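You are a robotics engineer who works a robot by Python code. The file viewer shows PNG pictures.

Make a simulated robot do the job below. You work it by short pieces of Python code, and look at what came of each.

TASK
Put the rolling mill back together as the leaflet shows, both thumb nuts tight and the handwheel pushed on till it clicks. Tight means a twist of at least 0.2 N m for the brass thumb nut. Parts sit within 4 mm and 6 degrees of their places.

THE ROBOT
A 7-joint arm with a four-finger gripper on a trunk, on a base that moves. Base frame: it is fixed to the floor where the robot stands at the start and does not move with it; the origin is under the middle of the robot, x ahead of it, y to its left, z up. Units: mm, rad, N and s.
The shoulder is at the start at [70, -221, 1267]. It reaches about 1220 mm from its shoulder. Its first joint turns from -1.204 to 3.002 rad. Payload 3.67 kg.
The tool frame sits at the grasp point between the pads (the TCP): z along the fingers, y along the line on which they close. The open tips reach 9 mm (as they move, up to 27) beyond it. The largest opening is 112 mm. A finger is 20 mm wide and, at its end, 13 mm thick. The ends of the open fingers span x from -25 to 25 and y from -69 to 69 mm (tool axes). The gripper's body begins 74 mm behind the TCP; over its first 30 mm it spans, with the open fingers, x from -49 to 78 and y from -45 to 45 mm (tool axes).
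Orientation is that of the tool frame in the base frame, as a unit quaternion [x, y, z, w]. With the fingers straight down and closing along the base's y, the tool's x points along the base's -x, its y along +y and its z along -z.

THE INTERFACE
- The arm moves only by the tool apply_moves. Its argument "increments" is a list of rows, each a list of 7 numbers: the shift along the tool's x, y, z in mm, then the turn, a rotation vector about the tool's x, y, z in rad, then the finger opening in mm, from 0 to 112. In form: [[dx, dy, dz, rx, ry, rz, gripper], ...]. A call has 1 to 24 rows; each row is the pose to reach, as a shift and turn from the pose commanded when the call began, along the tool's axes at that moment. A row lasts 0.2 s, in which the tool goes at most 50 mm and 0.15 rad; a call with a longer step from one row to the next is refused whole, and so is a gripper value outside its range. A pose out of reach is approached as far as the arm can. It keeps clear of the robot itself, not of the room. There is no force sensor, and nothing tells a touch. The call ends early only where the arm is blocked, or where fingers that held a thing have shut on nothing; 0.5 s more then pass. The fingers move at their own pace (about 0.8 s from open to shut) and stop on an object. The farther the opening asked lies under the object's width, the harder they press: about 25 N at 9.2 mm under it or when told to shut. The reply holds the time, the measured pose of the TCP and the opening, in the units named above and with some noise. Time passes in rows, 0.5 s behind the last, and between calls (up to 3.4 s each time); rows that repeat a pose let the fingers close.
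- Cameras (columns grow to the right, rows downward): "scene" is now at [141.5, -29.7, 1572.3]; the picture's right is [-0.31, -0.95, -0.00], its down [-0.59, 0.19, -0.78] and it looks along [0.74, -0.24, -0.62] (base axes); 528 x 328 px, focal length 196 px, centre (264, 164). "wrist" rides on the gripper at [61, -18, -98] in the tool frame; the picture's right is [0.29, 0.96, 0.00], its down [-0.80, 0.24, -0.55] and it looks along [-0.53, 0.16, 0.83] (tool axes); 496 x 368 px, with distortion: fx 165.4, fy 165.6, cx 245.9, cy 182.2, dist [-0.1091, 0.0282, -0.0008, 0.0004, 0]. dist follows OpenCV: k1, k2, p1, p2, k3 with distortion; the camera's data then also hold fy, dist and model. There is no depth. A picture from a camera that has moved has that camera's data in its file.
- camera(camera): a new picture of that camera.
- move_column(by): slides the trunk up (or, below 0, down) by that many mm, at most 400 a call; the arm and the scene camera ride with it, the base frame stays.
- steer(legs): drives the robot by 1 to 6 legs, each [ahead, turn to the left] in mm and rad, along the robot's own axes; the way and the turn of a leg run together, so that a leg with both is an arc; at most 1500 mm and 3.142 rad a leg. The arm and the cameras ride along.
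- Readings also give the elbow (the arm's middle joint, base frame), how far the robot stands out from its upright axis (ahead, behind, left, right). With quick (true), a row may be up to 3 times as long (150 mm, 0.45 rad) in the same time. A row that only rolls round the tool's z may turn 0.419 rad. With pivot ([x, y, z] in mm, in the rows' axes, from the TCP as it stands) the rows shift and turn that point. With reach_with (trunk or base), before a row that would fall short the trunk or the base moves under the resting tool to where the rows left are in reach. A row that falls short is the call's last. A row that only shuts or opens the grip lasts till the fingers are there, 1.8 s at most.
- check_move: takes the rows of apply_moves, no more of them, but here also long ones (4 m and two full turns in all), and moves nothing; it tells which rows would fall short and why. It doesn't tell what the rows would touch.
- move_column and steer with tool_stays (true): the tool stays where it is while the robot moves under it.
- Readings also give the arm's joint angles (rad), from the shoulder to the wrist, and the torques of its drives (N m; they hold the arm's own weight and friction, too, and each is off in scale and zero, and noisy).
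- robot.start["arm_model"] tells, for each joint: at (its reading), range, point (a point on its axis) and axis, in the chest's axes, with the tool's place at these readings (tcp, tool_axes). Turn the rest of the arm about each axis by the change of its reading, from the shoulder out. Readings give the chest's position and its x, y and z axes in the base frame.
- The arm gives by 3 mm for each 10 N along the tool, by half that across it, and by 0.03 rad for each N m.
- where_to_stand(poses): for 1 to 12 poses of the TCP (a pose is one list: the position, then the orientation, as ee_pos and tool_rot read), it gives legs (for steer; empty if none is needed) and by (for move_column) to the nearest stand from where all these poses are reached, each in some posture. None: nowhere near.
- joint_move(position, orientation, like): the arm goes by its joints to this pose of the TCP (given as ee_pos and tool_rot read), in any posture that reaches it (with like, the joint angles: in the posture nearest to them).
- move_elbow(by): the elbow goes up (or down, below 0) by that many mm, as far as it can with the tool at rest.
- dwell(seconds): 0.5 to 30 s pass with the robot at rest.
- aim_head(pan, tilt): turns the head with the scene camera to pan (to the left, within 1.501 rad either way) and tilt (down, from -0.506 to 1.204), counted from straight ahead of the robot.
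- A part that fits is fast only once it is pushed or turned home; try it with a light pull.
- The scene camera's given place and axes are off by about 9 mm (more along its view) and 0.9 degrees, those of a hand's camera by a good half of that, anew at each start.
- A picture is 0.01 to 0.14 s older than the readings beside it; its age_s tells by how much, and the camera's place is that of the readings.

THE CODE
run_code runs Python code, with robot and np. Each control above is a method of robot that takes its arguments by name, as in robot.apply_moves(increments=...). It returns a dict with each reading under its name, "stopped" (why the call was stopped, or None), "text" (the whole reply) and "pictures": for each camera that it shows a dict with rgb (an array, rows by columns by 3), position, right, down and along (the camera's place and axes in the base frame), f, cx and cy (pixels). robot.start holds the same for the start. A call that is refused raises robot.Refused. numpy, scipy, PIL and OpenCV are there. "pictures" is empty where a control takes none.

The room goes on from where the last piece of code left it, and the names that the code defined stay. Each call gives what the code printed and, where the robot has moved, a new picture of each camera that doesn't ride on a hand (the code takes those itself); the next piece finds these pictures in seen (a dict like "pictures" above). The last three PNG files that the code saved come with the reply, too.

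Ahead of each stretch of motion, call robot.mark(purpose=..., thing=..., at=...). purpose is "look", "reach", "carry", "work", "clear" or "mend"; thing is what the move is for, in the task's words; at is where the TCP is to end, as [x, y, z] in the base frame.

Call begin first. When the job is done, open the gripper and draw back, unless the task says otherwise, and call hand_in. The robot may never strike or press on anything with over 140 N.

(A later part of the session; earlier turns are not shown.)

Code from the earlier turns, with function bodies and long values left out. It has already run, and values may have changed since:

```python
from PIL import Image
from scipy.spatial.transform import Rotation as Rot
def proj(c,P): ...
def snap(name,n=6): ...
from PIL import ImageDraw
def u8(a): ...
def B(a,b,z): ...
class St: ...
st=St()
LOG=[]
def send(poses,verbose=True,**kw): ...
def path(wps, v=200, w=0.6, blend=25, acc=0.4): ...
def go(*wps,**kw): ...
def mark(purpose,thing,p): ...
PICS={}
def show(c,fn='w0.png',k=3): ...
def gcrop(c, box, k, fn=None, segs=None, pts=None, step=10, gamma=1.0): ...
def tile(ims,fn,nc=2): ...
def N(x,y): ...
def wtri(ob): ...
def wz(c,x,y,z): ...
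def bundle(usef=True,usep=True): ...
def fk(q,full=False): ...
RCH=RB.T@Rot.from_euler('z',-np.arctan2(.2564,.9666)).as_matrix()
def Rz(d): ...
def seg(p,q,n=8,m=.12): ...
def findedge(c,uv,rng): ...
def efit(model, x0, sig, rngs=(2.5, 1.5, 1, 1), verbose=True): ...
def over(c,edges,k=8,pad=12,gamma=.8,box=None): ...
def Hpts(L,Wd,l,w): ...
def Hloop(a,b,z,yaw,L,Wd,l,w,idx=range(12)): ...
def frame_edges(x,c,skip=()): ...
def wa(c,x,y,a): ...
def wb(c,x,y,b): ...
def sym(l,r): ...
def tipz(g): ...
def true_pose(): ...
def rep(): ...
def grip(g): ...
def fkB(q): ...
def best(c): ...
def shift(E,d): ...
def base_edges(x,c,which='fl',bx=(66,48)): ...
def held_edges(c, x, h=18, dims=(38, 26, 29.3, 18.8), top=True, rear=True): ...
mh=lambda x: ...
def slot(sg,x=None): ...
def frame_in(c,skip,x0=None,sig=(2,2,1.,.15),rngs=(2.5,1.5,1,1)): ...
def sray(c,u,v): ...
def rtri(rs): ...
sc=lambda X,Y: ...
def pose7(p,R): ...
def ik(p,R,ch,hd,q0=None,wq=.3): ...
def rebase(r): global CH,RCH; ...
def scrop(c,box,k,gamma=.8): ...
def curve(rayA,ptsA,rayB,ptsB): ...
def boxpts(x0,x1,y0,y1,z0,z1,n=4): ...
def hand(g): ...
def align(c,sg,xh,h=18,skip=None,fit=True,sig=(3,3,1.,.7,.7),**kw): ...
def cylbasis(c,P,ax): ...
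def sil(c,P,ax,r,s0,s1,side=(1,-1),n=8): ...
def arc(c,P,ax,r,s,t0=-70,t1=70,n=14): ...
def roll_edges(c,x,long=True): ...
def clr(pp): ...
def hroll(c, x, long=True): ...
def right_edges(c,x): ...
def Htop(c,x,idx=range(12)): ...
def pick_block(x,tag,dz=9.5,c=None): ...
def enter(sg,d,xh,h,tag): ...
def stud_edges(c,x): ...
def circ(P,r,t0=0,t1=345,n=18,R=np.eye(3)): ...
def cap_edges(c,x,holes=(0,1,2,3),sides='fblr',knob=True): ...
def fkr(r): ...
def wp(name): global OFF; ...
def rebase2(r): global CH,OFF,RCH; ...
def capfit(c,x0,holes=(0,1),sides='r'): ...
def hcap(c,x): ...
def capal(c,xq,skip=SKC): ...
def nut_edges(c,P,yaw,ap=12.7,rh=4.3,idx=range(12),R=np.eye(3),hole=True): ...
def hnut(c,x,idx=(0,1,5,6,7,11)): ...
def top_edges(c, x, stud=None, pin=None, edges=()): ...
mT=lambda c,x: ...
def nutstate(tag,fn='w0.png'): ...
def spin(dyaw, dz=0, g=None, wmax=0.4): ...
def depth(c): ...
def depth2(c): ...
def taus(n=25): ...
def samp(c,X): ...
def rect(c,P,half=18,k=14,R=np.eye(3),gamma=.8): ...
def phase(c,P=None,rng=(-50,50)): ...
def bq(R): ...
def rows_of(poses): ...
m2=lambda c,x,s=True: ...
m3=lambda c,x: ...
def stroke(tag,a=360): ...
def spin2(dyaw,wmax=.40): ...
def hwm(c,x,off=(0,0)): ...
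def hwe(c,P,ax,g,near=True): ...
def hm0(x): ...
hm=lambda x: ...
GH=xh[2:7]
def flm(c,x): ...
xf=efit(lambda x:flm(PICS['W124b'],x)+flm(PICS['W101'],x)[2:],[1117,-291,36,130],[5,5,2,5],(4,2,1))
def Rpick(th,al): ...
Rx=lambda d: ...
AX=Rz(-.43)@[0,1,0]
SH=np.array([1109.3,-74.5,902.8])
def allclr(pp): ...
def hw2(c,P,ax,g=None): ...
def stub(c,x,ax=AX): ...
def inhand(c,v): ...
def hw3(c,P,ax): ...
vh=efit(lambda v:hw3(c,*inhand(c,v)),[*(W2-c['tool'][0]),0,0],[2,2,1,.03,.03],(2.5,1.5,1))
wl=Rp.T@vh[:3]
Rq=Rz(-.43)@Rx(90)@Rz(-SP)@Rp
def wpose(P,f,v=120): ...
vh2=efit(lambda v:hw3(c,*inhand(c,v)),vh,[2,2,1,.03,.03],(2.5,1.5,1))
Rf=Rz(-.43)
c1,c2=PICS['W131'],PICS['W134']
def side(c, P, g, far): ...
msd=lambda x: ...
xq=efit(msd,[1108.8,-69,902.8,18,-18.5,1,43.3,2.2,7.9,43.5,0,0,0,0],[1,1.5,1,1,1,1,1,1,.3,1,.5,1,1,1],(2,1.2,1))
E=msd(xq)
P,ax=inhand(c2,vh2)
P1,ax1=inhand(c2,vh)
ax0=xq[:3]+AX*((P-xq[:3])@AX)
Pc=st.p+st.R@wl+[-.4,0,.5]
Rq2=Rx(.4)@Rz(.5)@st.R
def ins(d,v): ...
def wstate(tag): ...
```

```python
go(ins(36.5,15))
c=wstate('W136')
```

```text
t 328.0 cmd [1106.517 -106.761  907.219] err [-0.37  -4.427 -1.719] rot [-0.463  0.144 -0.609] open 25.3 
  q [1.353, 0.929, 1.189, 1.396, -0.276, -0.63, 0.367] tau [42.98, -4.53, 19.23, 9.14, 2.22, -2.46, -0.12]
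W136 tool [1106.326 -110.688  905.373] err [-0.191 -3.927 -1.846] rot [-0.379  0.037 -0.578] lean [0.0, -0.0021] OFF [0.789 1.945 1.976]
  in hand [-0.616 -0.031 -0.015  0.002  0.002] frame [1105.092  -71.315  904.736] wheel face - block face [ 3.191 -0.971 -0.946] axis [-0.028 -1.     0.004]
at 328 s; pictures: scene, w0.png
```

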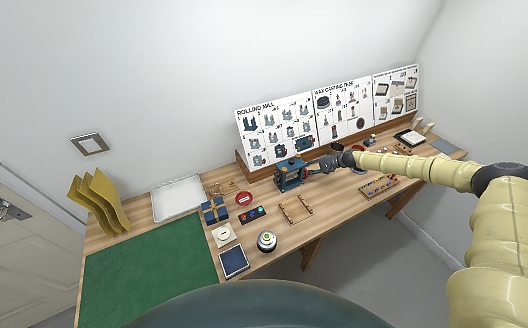

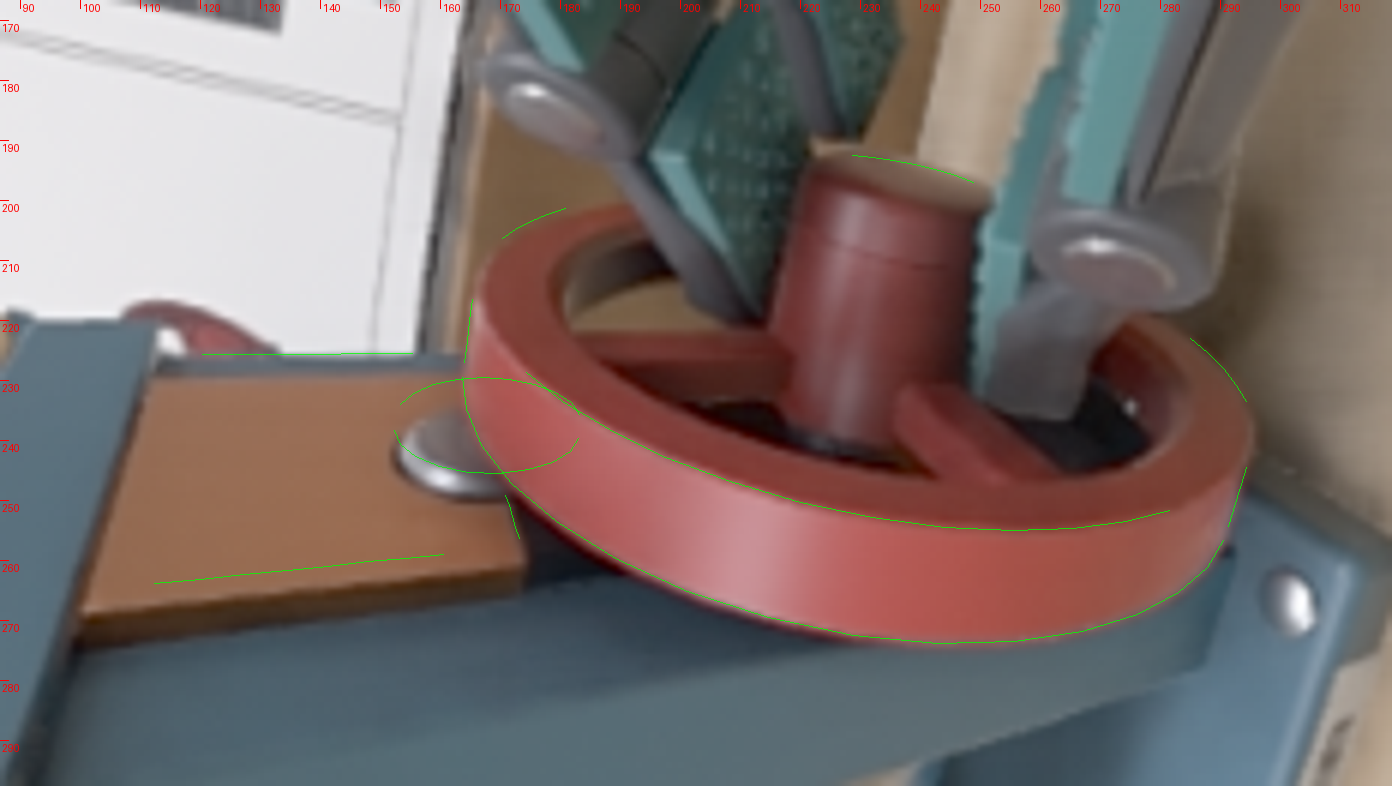

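```python
def wfit(c,x0):
    v=efit(lambda v:hw3(c,*inhand(c,v)),vh2,[2,2,2,.03,.03],(2,1.5,1),False)
    ms=lambda x:[e for i,e in enumerate(side(c,x,xq[3:11],1)) if i in(0,5)]+arc(c,x+Rf@[xq[10],0,xq[9]],AX,xq[8],0,-50,50,8)+[(c,seg(x+Rf@[-18,0,75],x+Rf@[18,0,75]))]
    x=efit(ms,x0,[.7,2,.7],(2,1.5,1),False);P,ax=inhand(c,v)
    print('  in hand',v-vh2,'frame',x,'wheel face - block face',Rf.T@(P-x),'axis',ax);return over(c,hw3(c,P,ax)+ms(x),4,pad=15,gamma=.6)
tile([wfit(PICS[k],xq[:3]) for k in('W134','W135','W136')]+[gcrop(PICS['W136'],(200,222,255,255),14,gamma=.5)],'w0.png',2)
def force(l0,l1):
    q=np.array(l1[4]);P0,R0_=fk(q);J=np.zeros((6,7))
    for i in range(7):
        d=np.zeros(7);d[i]=1e-4;P,R=fk(q+d);J[:3,i]=RCH@(P-P0)/1e-4/1000;J[3:,i]=RCH@Rot.from_matrix(R@R0_.T).as_rotvec()/1e-4
    dt=np.array(l1[5])-np.array(l0[5]);w=1/np.array([2,2,1.5,1.5,.3,.3,.1]);return np.linalg.lstsq((J[:3].T)*w[:,None],dt*w,rcond=None)[0]
LREF=LOG[-3];print(force(LREF,LOG[-2]),force(LREF,LOG[-1]))
```

```text
in hand [ 0.001  0.039  0.06  -0.002 -0.   ] frame [1108.944  -68.665  903.195] wheel face - block face [  0.681 -36.339  -0.087] axis [-0.024 -1.     0.007]
  in hand [-0.808  0.028  0.02   0.013 -0.   ] frame [1107.49  -68.9   903.22] wheel face - block face [  1.263 -13.264   0.542] axis [-0.012 -1.    -0.002]
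  in hand [-0.616 -0.031 -0.015  0.002  0.002] frame [1109.278  -68.986  902.928] wheel face - block face [-0.977 -3.331  0.862] axis [-0.028 -1.     0.004]
[-4.058  2.327  0.992] [-1.803 14.2    0.981]
at 328 s; pictures: w0.png
```

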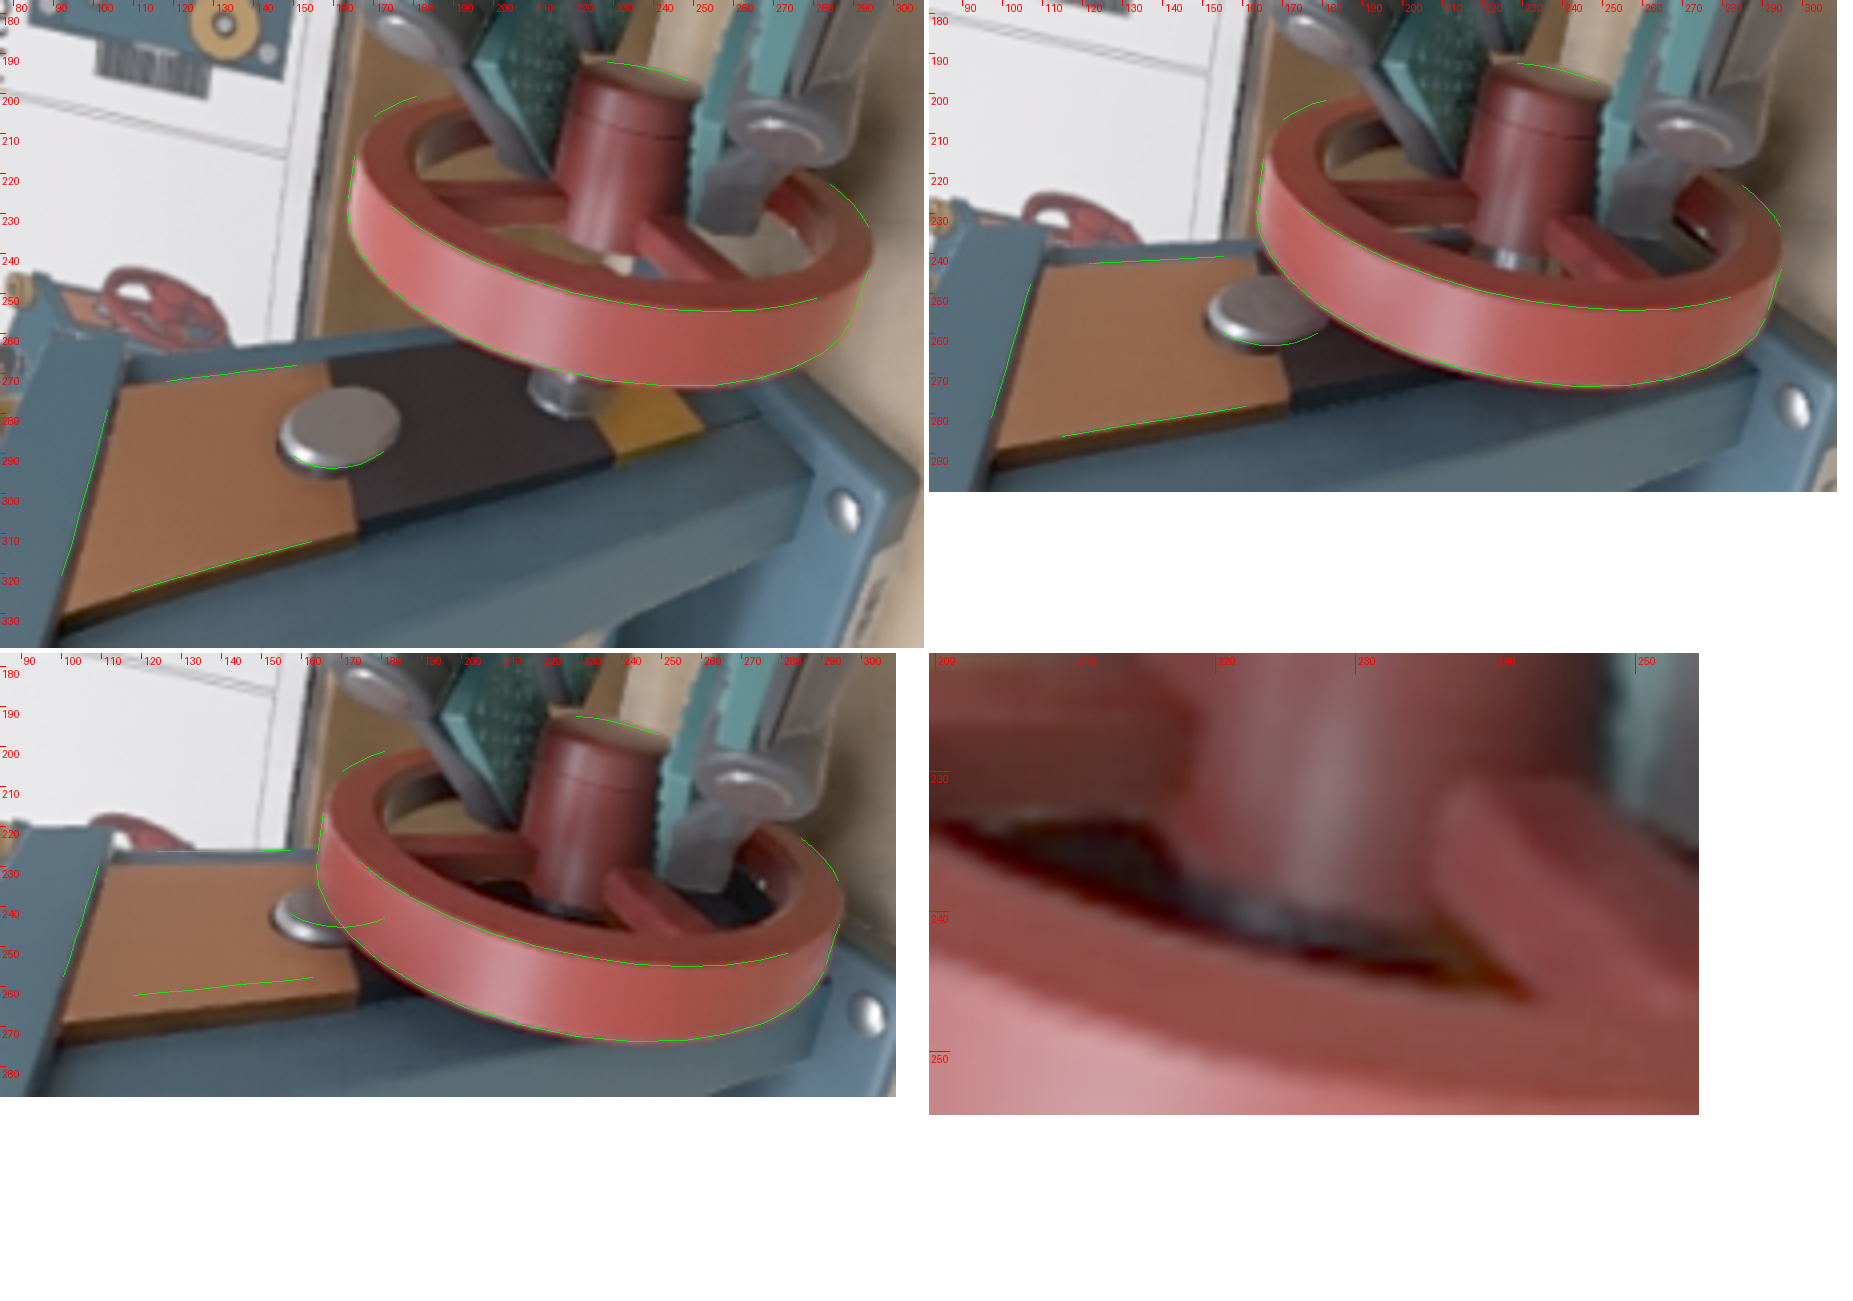

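```python
im=wfit(PICS['W136'],xq[:3]+[0,2.3,0])
import cv2
def shift(k0,k1,P,R,half):
    A=[np.float32(np.array(rect(PICS[k],P,half,6,R).convert('L'))) for k in(k0,k1)];M=np.eye(2,3,dtype=np.float32)
    cc,M=cv2.findTransformECC(A[0],A[1],M,cv2.MOTION_TRANSLATION,(3,200,1e-6),None,15);return round(cc,3),-M[::-1,2]/6,[Image.fromarray(u8(a)) for a in A]
cA=PICS['W134'];Ps=wz(cA,*N(865,912),862);Pb=wz(cA,*N(1200,800),850);print(Ps,Pb);ims=[]
for k in('W135','W136'):
    for P,h in((Ps,10),(Pb,22)):
        s=shift('W134',k,P,np.eye(3),h);print(k,s[:2]);ims+=s[2]
tile(ims,'w1.png',4);im.save('w0.png');show(PICS['W136'],'w2.png',3)
```

```text
in hand [-0.616 -0.031 -0.015  0.002  0.002] frame [1108.778  -66.925  903.328] wheel face - block face [-0.462 -5.388  0.462] axis [-0.028 -1.     0.004]
[1070.951  -59.848  862.   ] [1021.54  -122.134  850.   ]
W135 (0.966, array([-0.5  , -0.426], dtype=float32))
W135 (0.893, array([ 0.557, 22.27 ], dtype=float32))
W136 (0.942, array([-1.036, -0.055], dtype=float32))
W136 (0.676, array([ 0.899, 36.763], dtype=float32))
at 328 s; pictures: w1.png, w0.png, w2.png
```

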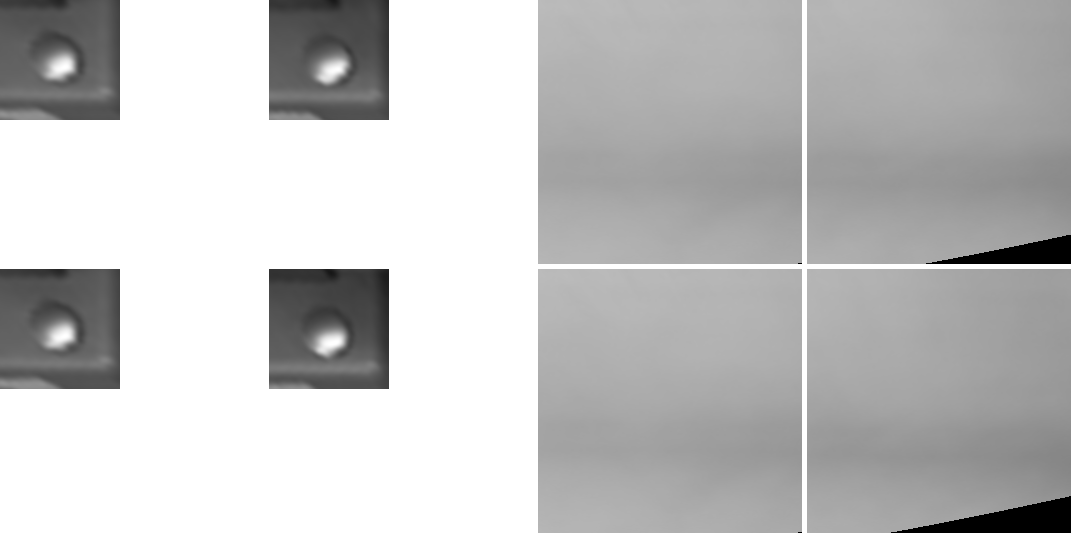

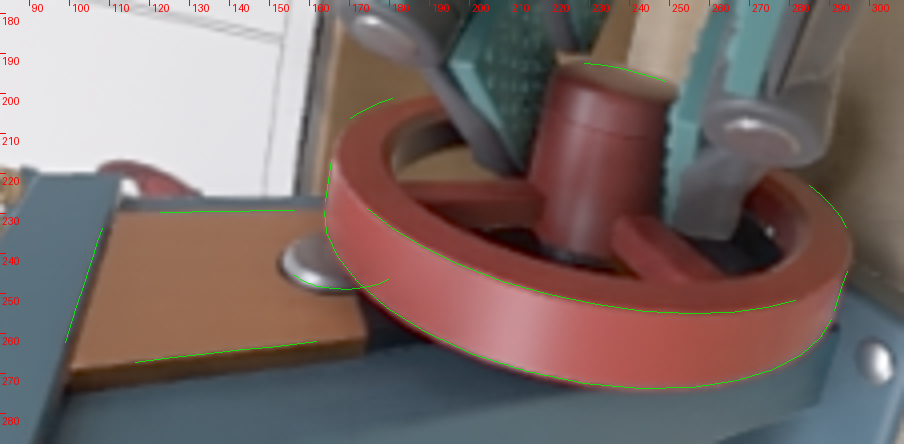

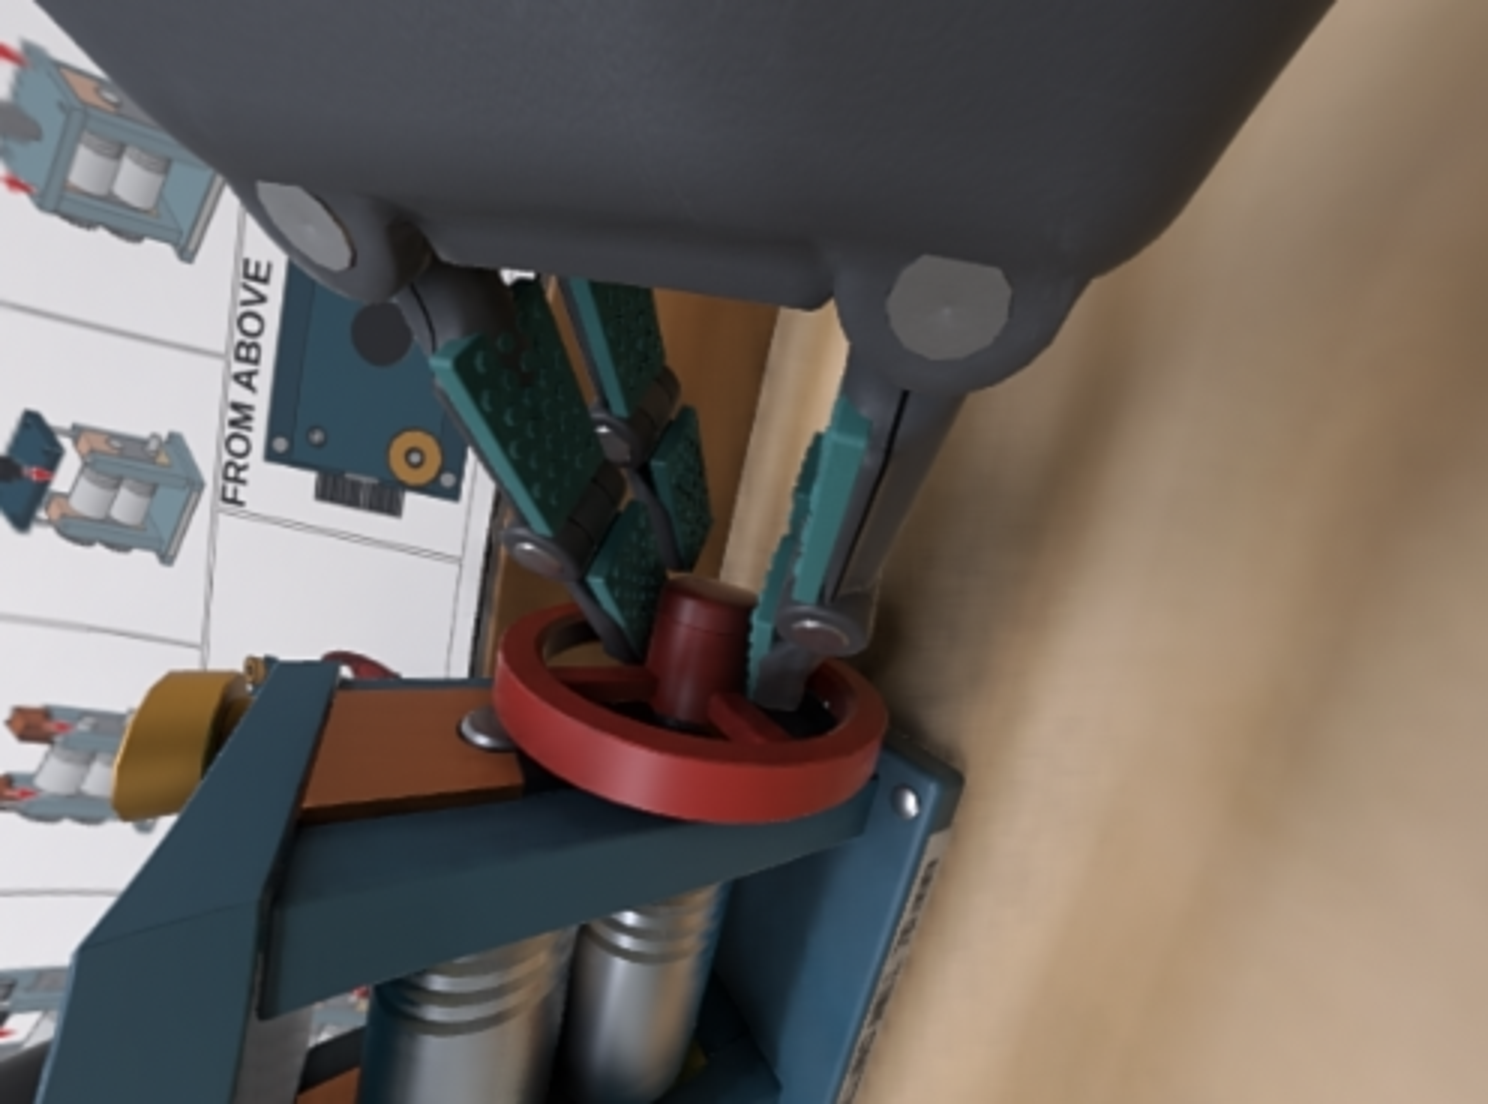

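```python
def edgeb(c,p,q,rng=(4,2,1)):
    return efit(lambda v:[(c,seg(np.array(p)+[0,v[0],0],np.array(q)+[0,v[0],0]))],[0],[5],rng,False)[0].round(2)
Ra=np.array([[0,0,1],[0,1,0],[1,0,0.]]).T
ims=[rect(PICS[k],(a,-68,955),45,6,Ra,.6) for a in(1091,1138) for k in('W134','W135','W136')]
for im in ims:
    d=ImageDraw.Draw(im)
    for b in(-60,-65,-70,-75): x=(45-(b+68))*6;d.line([x,0,x,540],fill=(0,255,0),width=1)
tile(ims,'w0.png',3)
```

```text
at 328 s; pictures: w0.png
```

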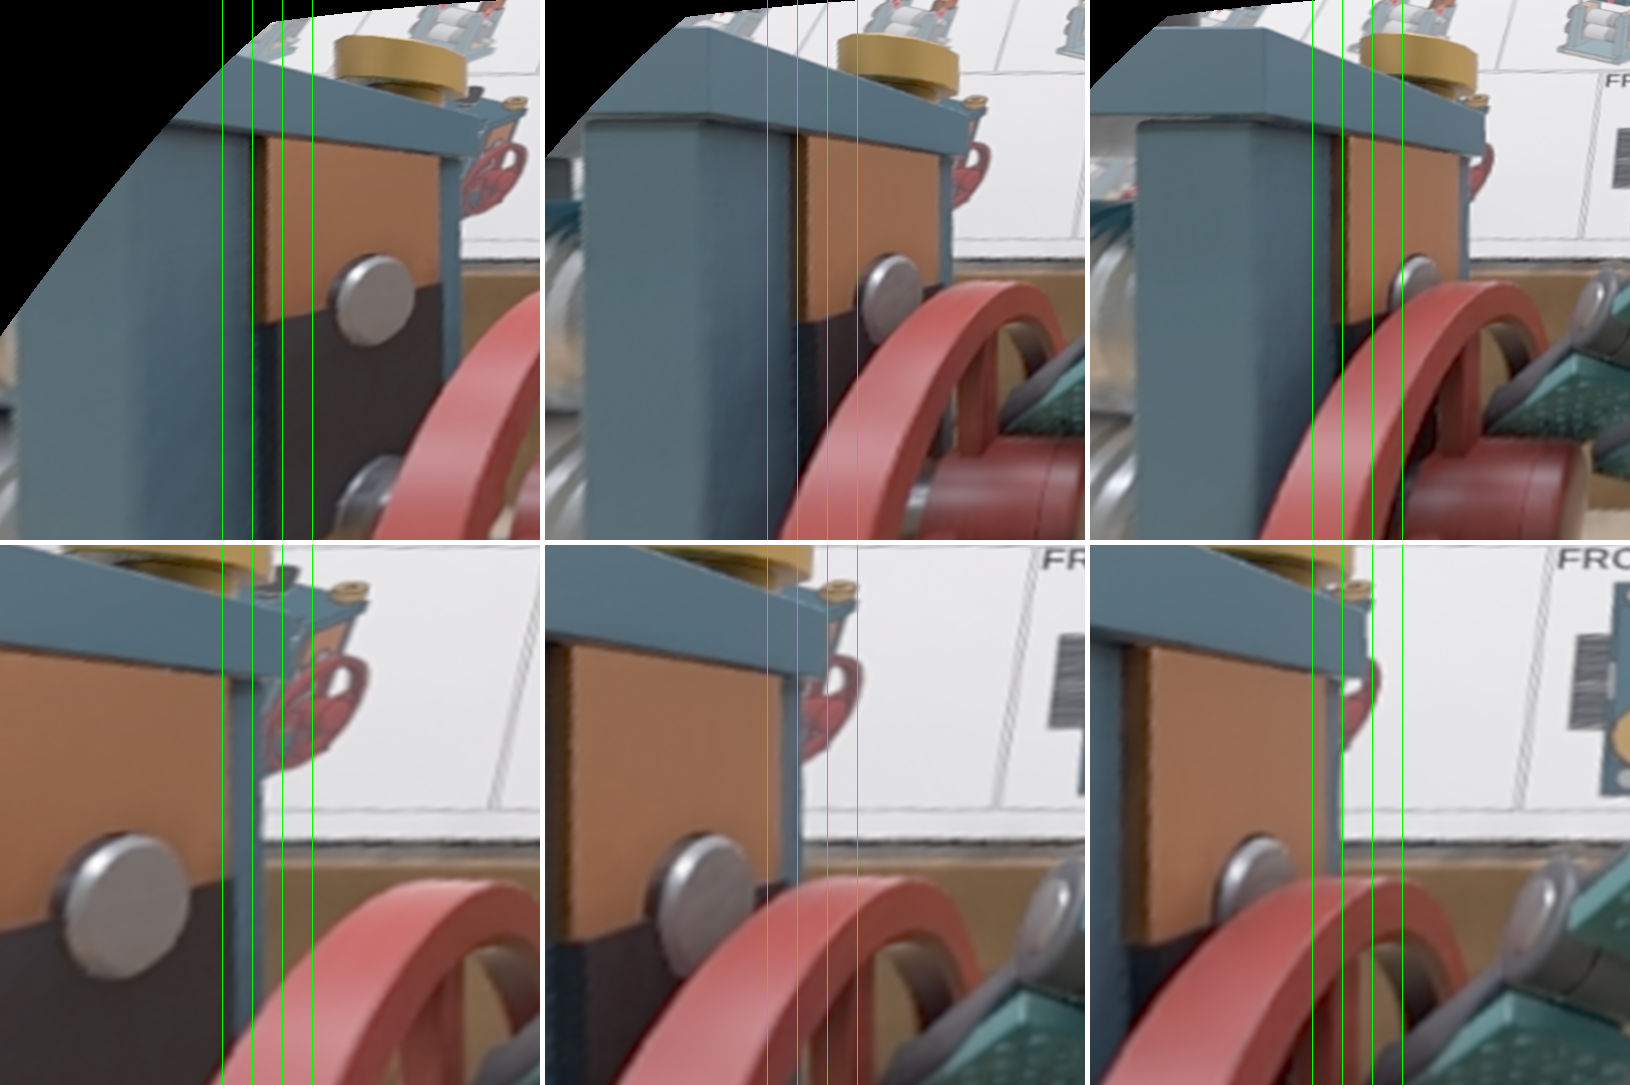

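```python
go(ins(40.5,12))
c=wp('W137');print(force(LREF,LOG[-1]))
tile([wfit(c,xq[:3]+[0,2.3,0]),gcrop(c,(200,222,255,255),14,gamma=.5)],'w0.png',2)
```

```text
t 329.1 cmd [1106.547 -102.761  907.219] err [-0.303 -8.401 -1.919] rot [-0.318  0.043 -0.596] open 25.3 
  q [1.354, 0.927, 1.185, 1.398, -0.276, -0.627, 0.368] tau [39.15, -8.91, 18.32, 12.95, 1.86, -3.96, -0.13]
W137 tool [1106.074 -110.538  904.504] err [-0.473 -7.777 -2.714] rot [-0.297  0.033 -0.562] lean [-0.0012, -0.0038] OFF [0.959 1.742 2.679]
[-4.738 20.69  -0.634]
  in hand [-0.545 -0.027  0.047  0.001  0.002] frame [1108.443  -66.776  902.746] wheel face - block face [-0.318 -5.446  0.23 ] axis [-0.03  -1.     0.003]
at 329 s; pictures: scene, w0.png
```

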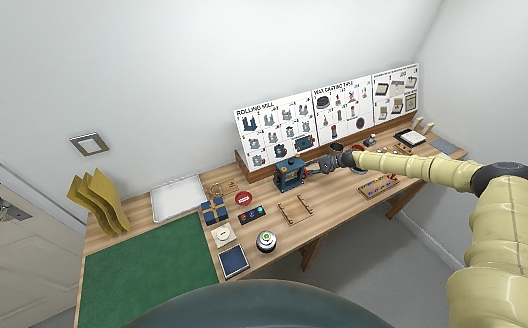

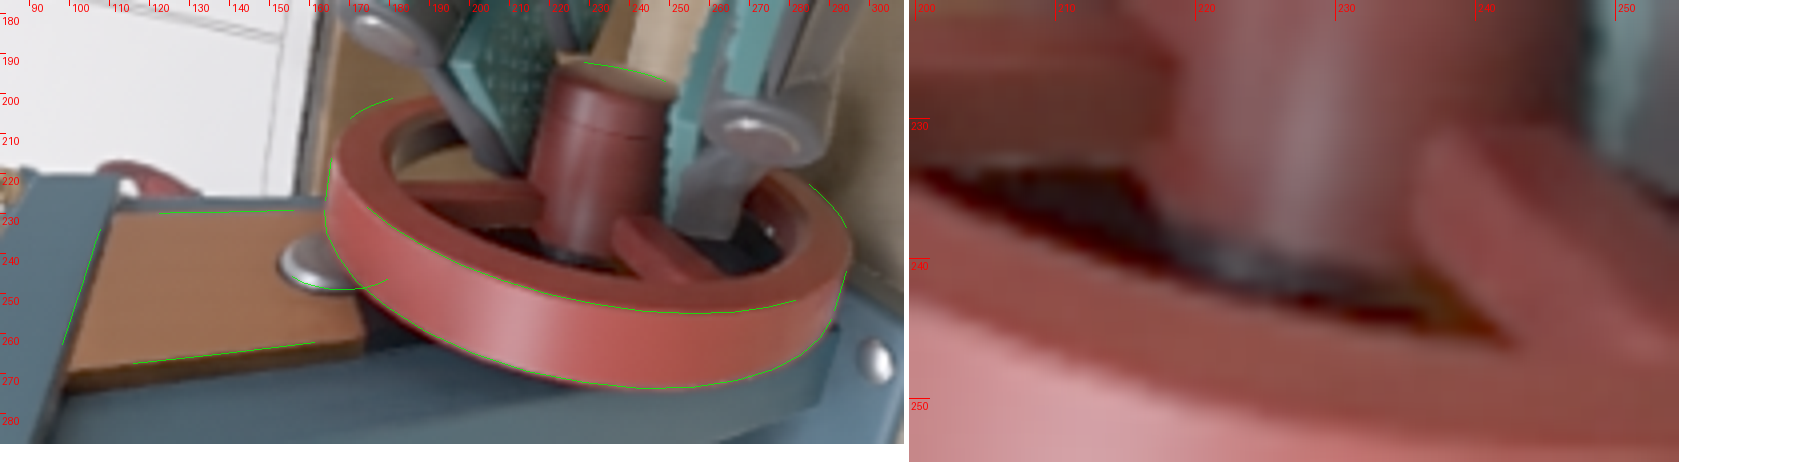

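```python
go(ins(26.5,14))
c=wp('W138');print(force(LREF,LOG[-1]))
tile([wfit(c,xq[:3]+[0,0,0]),gcrop(c,(200,222,255,255),14,gamma=.5)],'w0.png',2)
```

```text
t 330.7 cmd [1106.442 -116.761  907.219] err [ 1.229  2.979 -2.119] rot [-0.042  0.097 -0.199] open 25.3 
  q [1.349, 0.925, 1.19, 1.379, -0.265, -0.649, 0.356] tau [46.58, 6.65, 18.33, 0.19, 1.34, 0.03, -0.1]
W138 tool [1107.625 -113.121  904.558] err [ 1.183  3.64  -2.66 ] rot [-0.081  0.097 -0.251] lean [0.0001, -0.0011] OFF [1.391 2.074 2.582]
[-1.92  -0.76  -0.017]
  in hand [-0.574 -0.06   0.088 -0.005  0.006] frame [1109.243  -67.389  902.939] wheel face - block face [ 0.206 -7.437  0.202] axis [-0.029 -1.     0.003]
at 331 s; pictures: scene, w0.png
```

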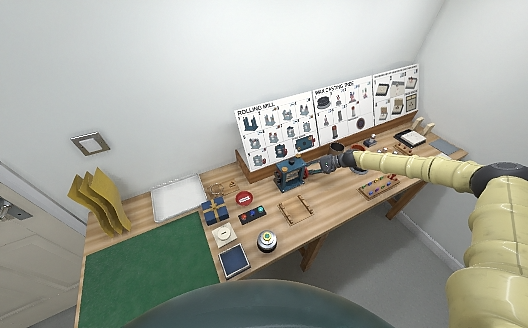

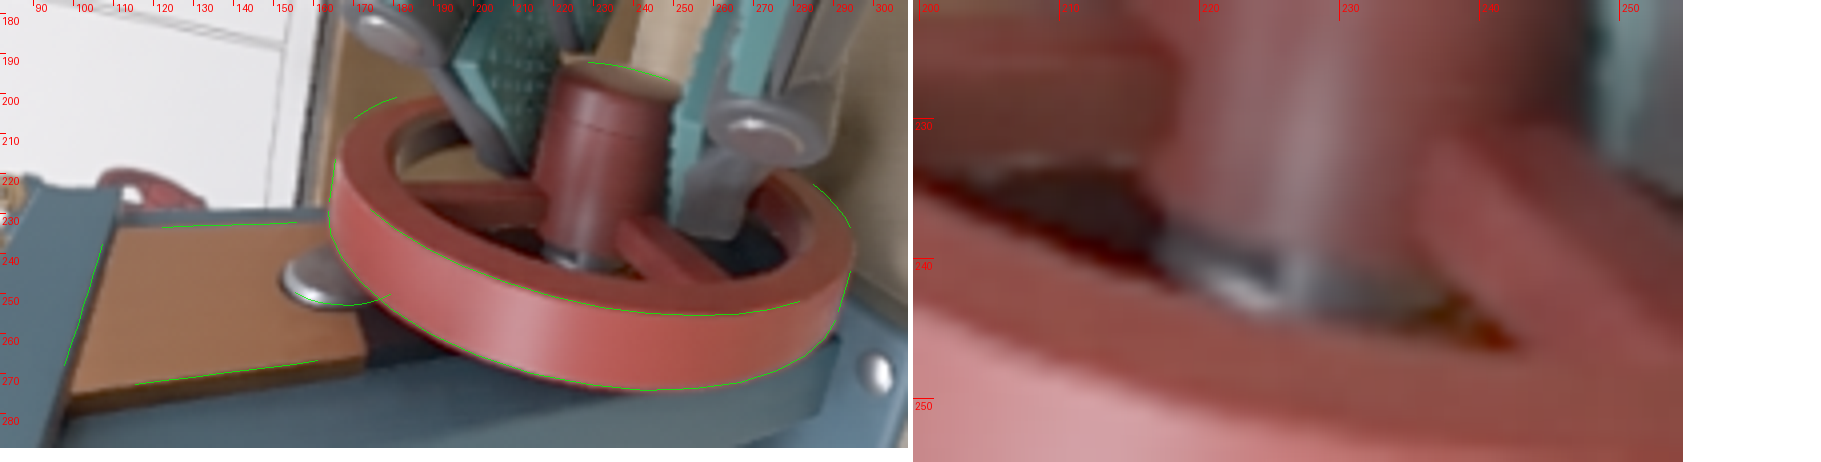

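```python
go(ins(23.5,12))
c=wp('W139');print(force(LREF,LOG[-1]))
tile([wfit(c,xq[:3]+[0,0,0]),gcrop(c,(200,222,255,255),14,gamma=.5)],'w0.png',2)
```

```text
t 331.7 cmd [1106.42  -119.761  907.219] err [ 1.574  5.548 -2.619] rot [-0.042  0.097 -0.199] open 25.3 
  q [1.347, 0.923, 1.19, 1.375, -0.264, -0.654, 0.354] tau [46.8, 9.72, 19.71, -2.49, 1.33, 0.45, -0.18]
W139 tool [1107.536 -113.317  904.231] err [ 1.116  6.443 -2.988] rot [ 0.022  0.15  -0.147] lean [0.0002, -0.0007] OFF [1.715 1.954 2.961]
[-2.559 -4.483  1.379]
  in hand [-0.536 -0.127  0.009 -0.004  0.008] frame [1098.976  -74.34   903.991] wheel face - block face [10.296 -0.521 -1.178] axis [-0.026 -1.     0.004]
at 332 s; pictures: scene, w0.png
```

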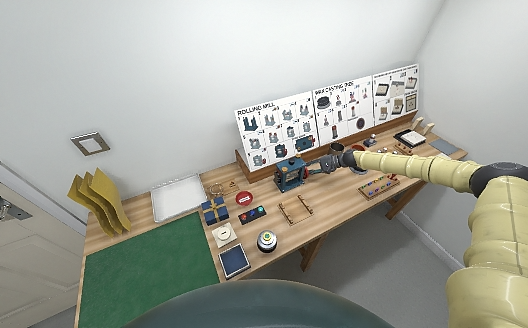

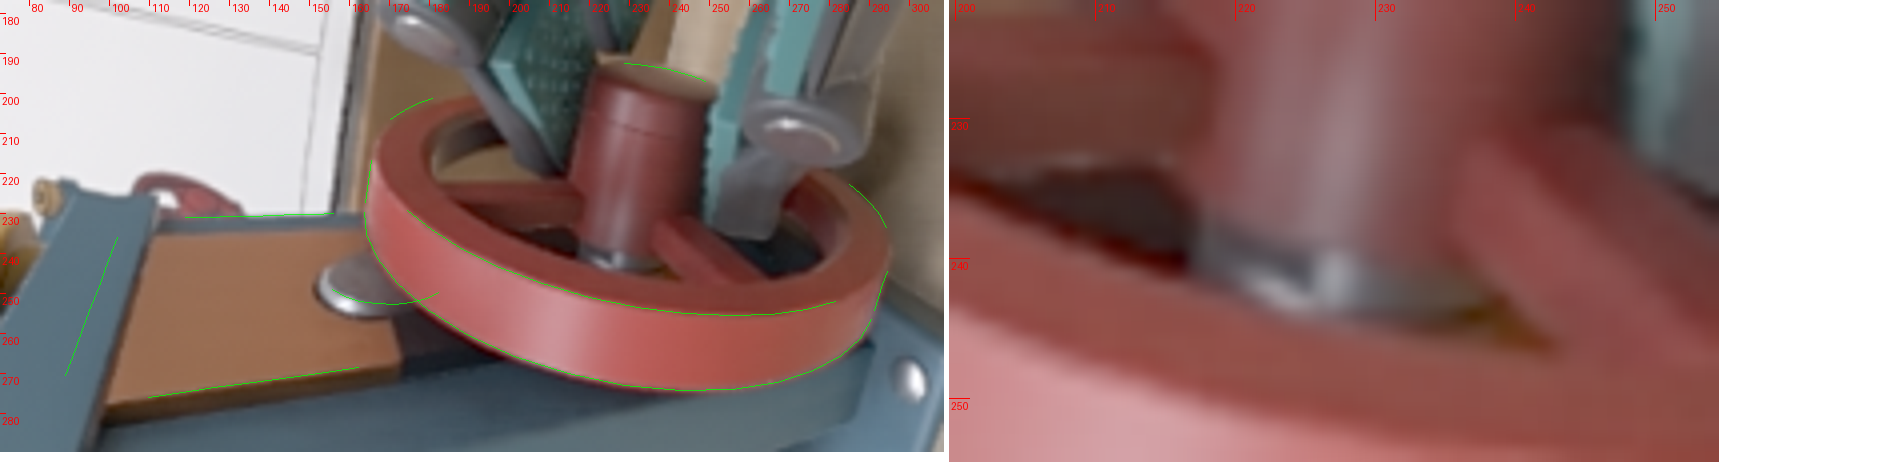

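```python
go(ins(30.3,15))
c=wp('W140')
pf=st.p-Rq2[:,2]*120+[-25,15,45]
mark('clear','handwheel',pf)
grip(36)
pp=path([(st.p-Rq2[:,2]*50+[0,-4,1],Rq2,36,90),(pf,Rq2,60,180)]);print(allclr(pp),robot.check_move(increments=rows_of(pp))['text'])
assert min(t[1] for t in allclr(pp))>15
send(pp)
c=wp('W141');show(c,'w1.png',3)
cs=snap('scene',10);Image.fromarray(u8(cs['rgb'])).resize((1584,984),Image.BICUBIC).save('s0.png')
```

```text
t 333.0 cmd [1106.471 -112.961  907.219] err [ 0.235 -1.08  -1.319] rot [-0.097  0.093 -0.129] open 25.3 
  q [1.353, 0.923, 1.187, 1.382, -0.264, -0.648, 0.356] tau [45.38, 2.07, 20.94, 2.6, 1.79, -0.74, -0.05]
W140 tool [1107.483 -112.681  905.628] err [ 1.012  0.28  -1.591] rot [-0.101  0.047 -0.201] lean [0.0, -0.0013] OFF [1.213 1.314 2.547]
t 333.9 cmd [1106.471 -112.961  907.219] err [ 0.207  0.569 -1.019] rot [-0.014  0.105  0.274] open 36.0 
  q [1.353, 0.923, 1.187, 1.381, -0.264, -0.656, 0.353] tau [44.1, 4.7, 17.41, 1.11, 1.18, 0.12, -0.2]
[(17, 37, 12, 1152), (25, 36, 19, 1145), (38, 36, 29, 1136), (47, 39, 35, 1131), (55, 53, 58, 1113), (68, 79, 85, 1092), (86, 99, 105, 1076), (93, 104, 113, 1071)] every row is in reach
t 336.0 cmd [1015.62  -174.018 1017.632] err [-1.591  0.959 -3.832] rot [0.041 0.108 0.204] open 59.9 
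  q [1.557, 1.164, 1.112, 1.571, -0.367, -0.752, 0.469] tau [35.43, -1.94, 19.62, -0.19, 1.47, 0.26, -0.1]
W141 tool [1014.64  -171.971 1014.577] err [-0.981  2.048 -3.055] rot [-0.079  0.038  0.229] lean [-0.0002, -0.001] OFF [1.158 1.298 1.809]
at 336 s; pictures: scene, w1.png, s0.png
```

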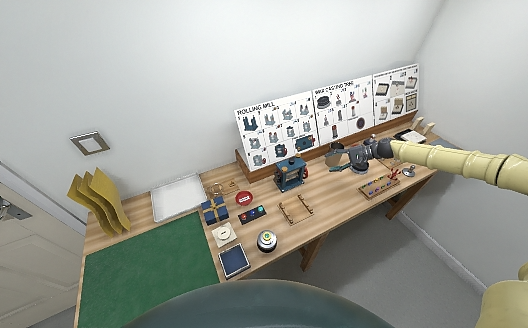

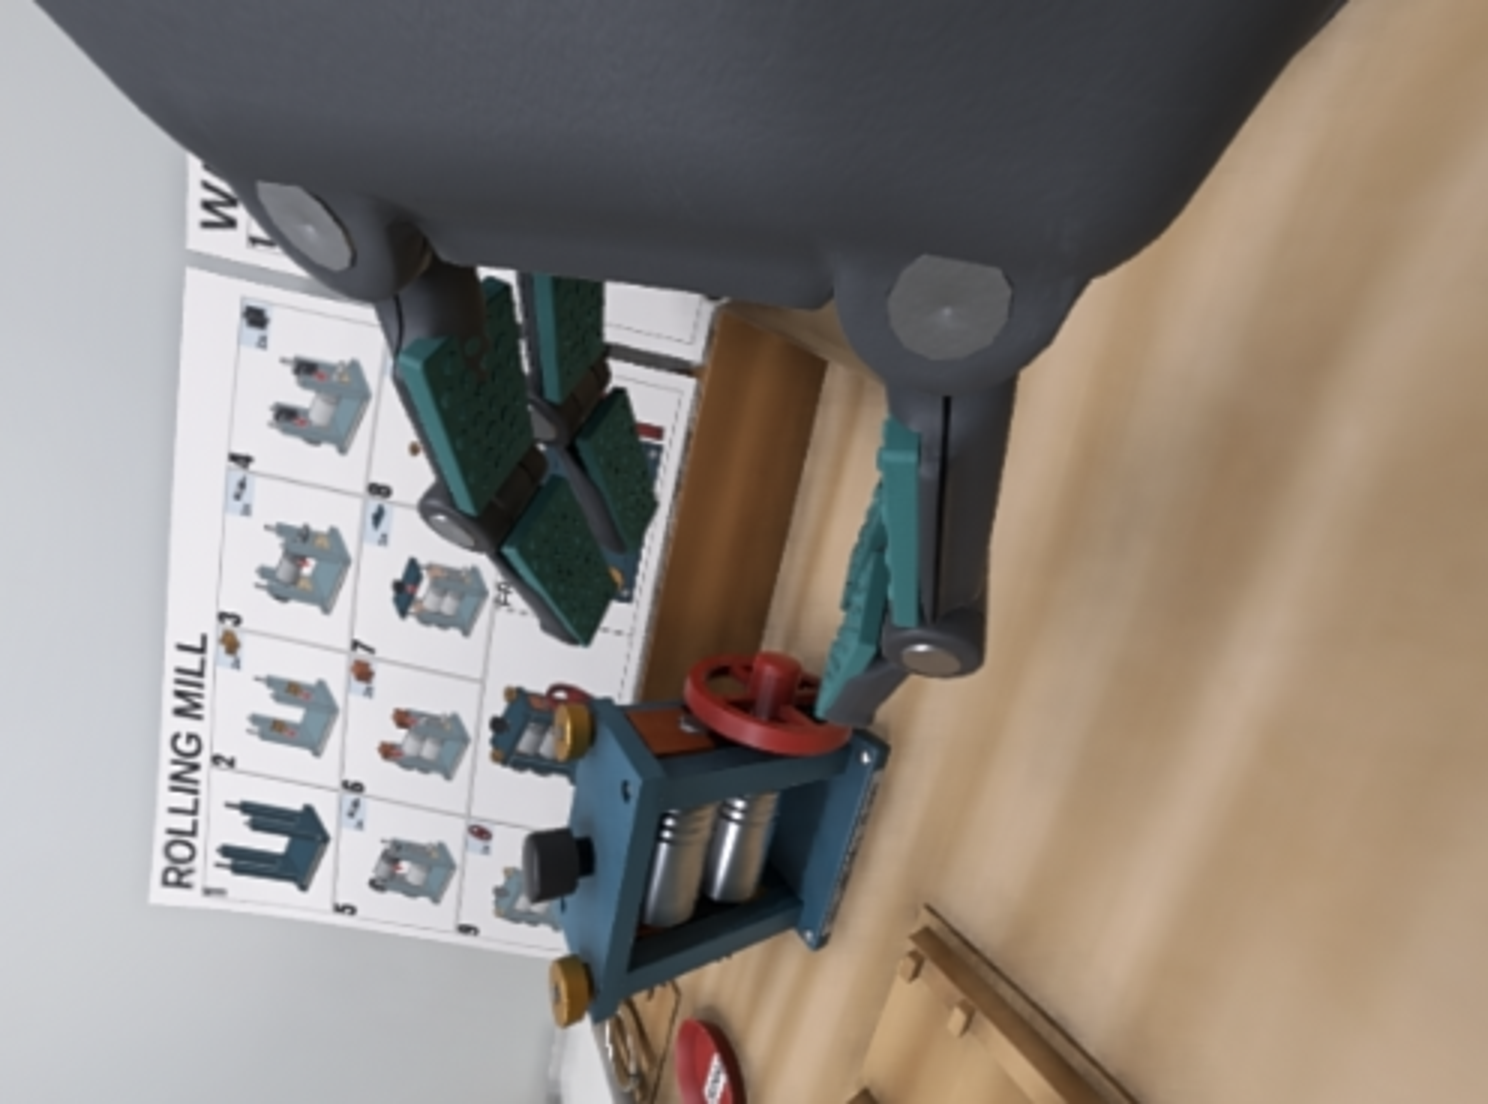

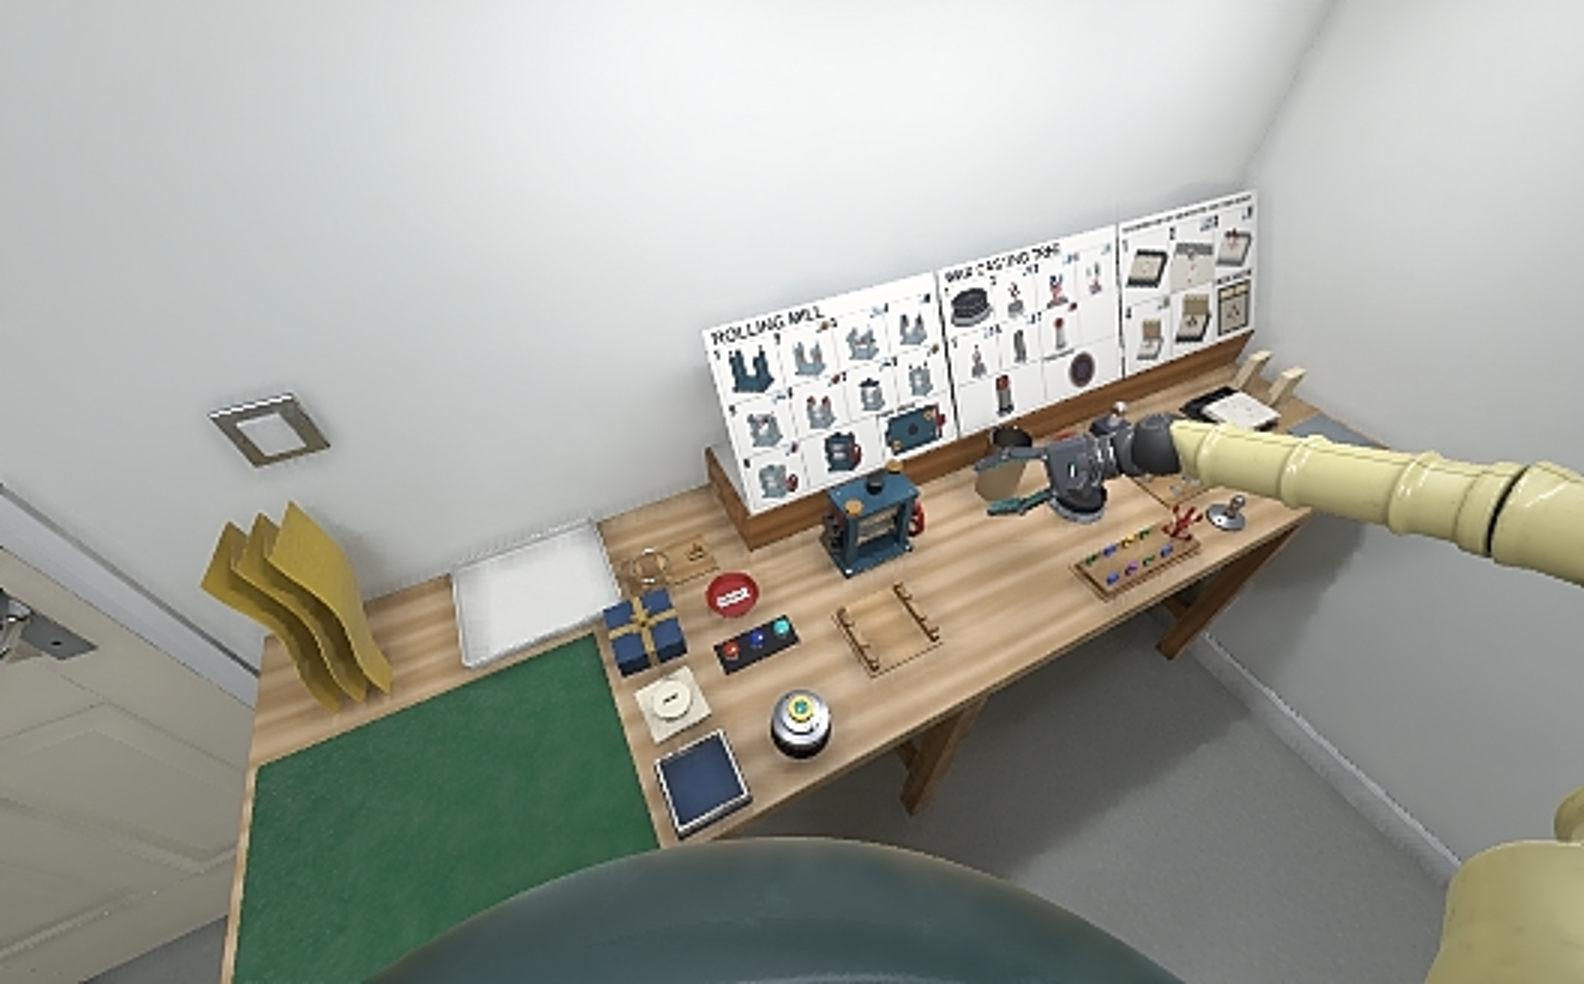

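```python
def hw4(x):
    ax=np.array([x[3],-1,x[4]]);ax/=np.linalg.norm(ax);P=x[:3];H,rh,t,Ro,Ri=GH
    return arc(c,P,ax,Ro,.4,-55,55,14)+sil(c,P,ax,rh,12,24,n=5)+arc(c,P,ax,rh-.3,H-.3,130,230,7)+[e for e in sil(c,P,ax,Ro,1,9,n=4)+arc(c,P,ax,Ro,t-.5,95,140,6)+arc(c,P,ax,Ro,t-.5,220,265,6) if e[1][:,2].mean()>903]
x=efit(hw4,[1109.3,-74.5,903,-.008,0],[1,2,1,.04,.04],(2,1.2,1))
ms=lambda y:[e for i,e in enumerate(side(c,y,xq[3:11],1)) if i in(0,5)]
y=efit(ms,xq[:3],[.7,2,.7],(1.5,1),False);print('wheel - block face',x[:3]-y,'tilt deg',np.degrees(x[3:]+[.008,0]))
tile([over(c,hw4(x)+ms(y),7,gamma=.7),rect(c,(1133,-55,995),25,10,Ra,.6),rect(c,(1086,50,995),25,10,Ra,.6)],'w0.png',3)
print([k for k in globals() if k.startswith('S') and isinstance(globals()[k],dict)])
Pf=[B(*p) for p in np.r_[circ(np.r_[xf[:2],850],xf[2]),circ(np.r_[xf[:2],850+xf[3]],xf[2])]];uv=proj(cs,np.array(Pf))
im=Image.fromarray(u8(cs['rgb'])).crop((260,125,370,205)).resize((1100,800),Image.BICUBIC);d=ImageDraw.Draw(im)
for u,v in uv: X,Y=(u-260+.5)*10,(v-125+.5)*10;d.ellipse([X-2,Y-2,X+2,Y+2],fill=(0,255,0))
im.save('s0.png')
```

```text
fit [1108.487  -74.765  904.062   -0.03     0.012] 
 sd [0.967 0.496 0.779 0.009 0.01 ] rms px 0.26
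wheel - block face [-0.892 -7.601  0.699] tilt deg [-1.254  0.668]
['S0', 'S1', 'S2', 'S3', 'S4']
at 336 s; pictures: w0.png, s0.png
```

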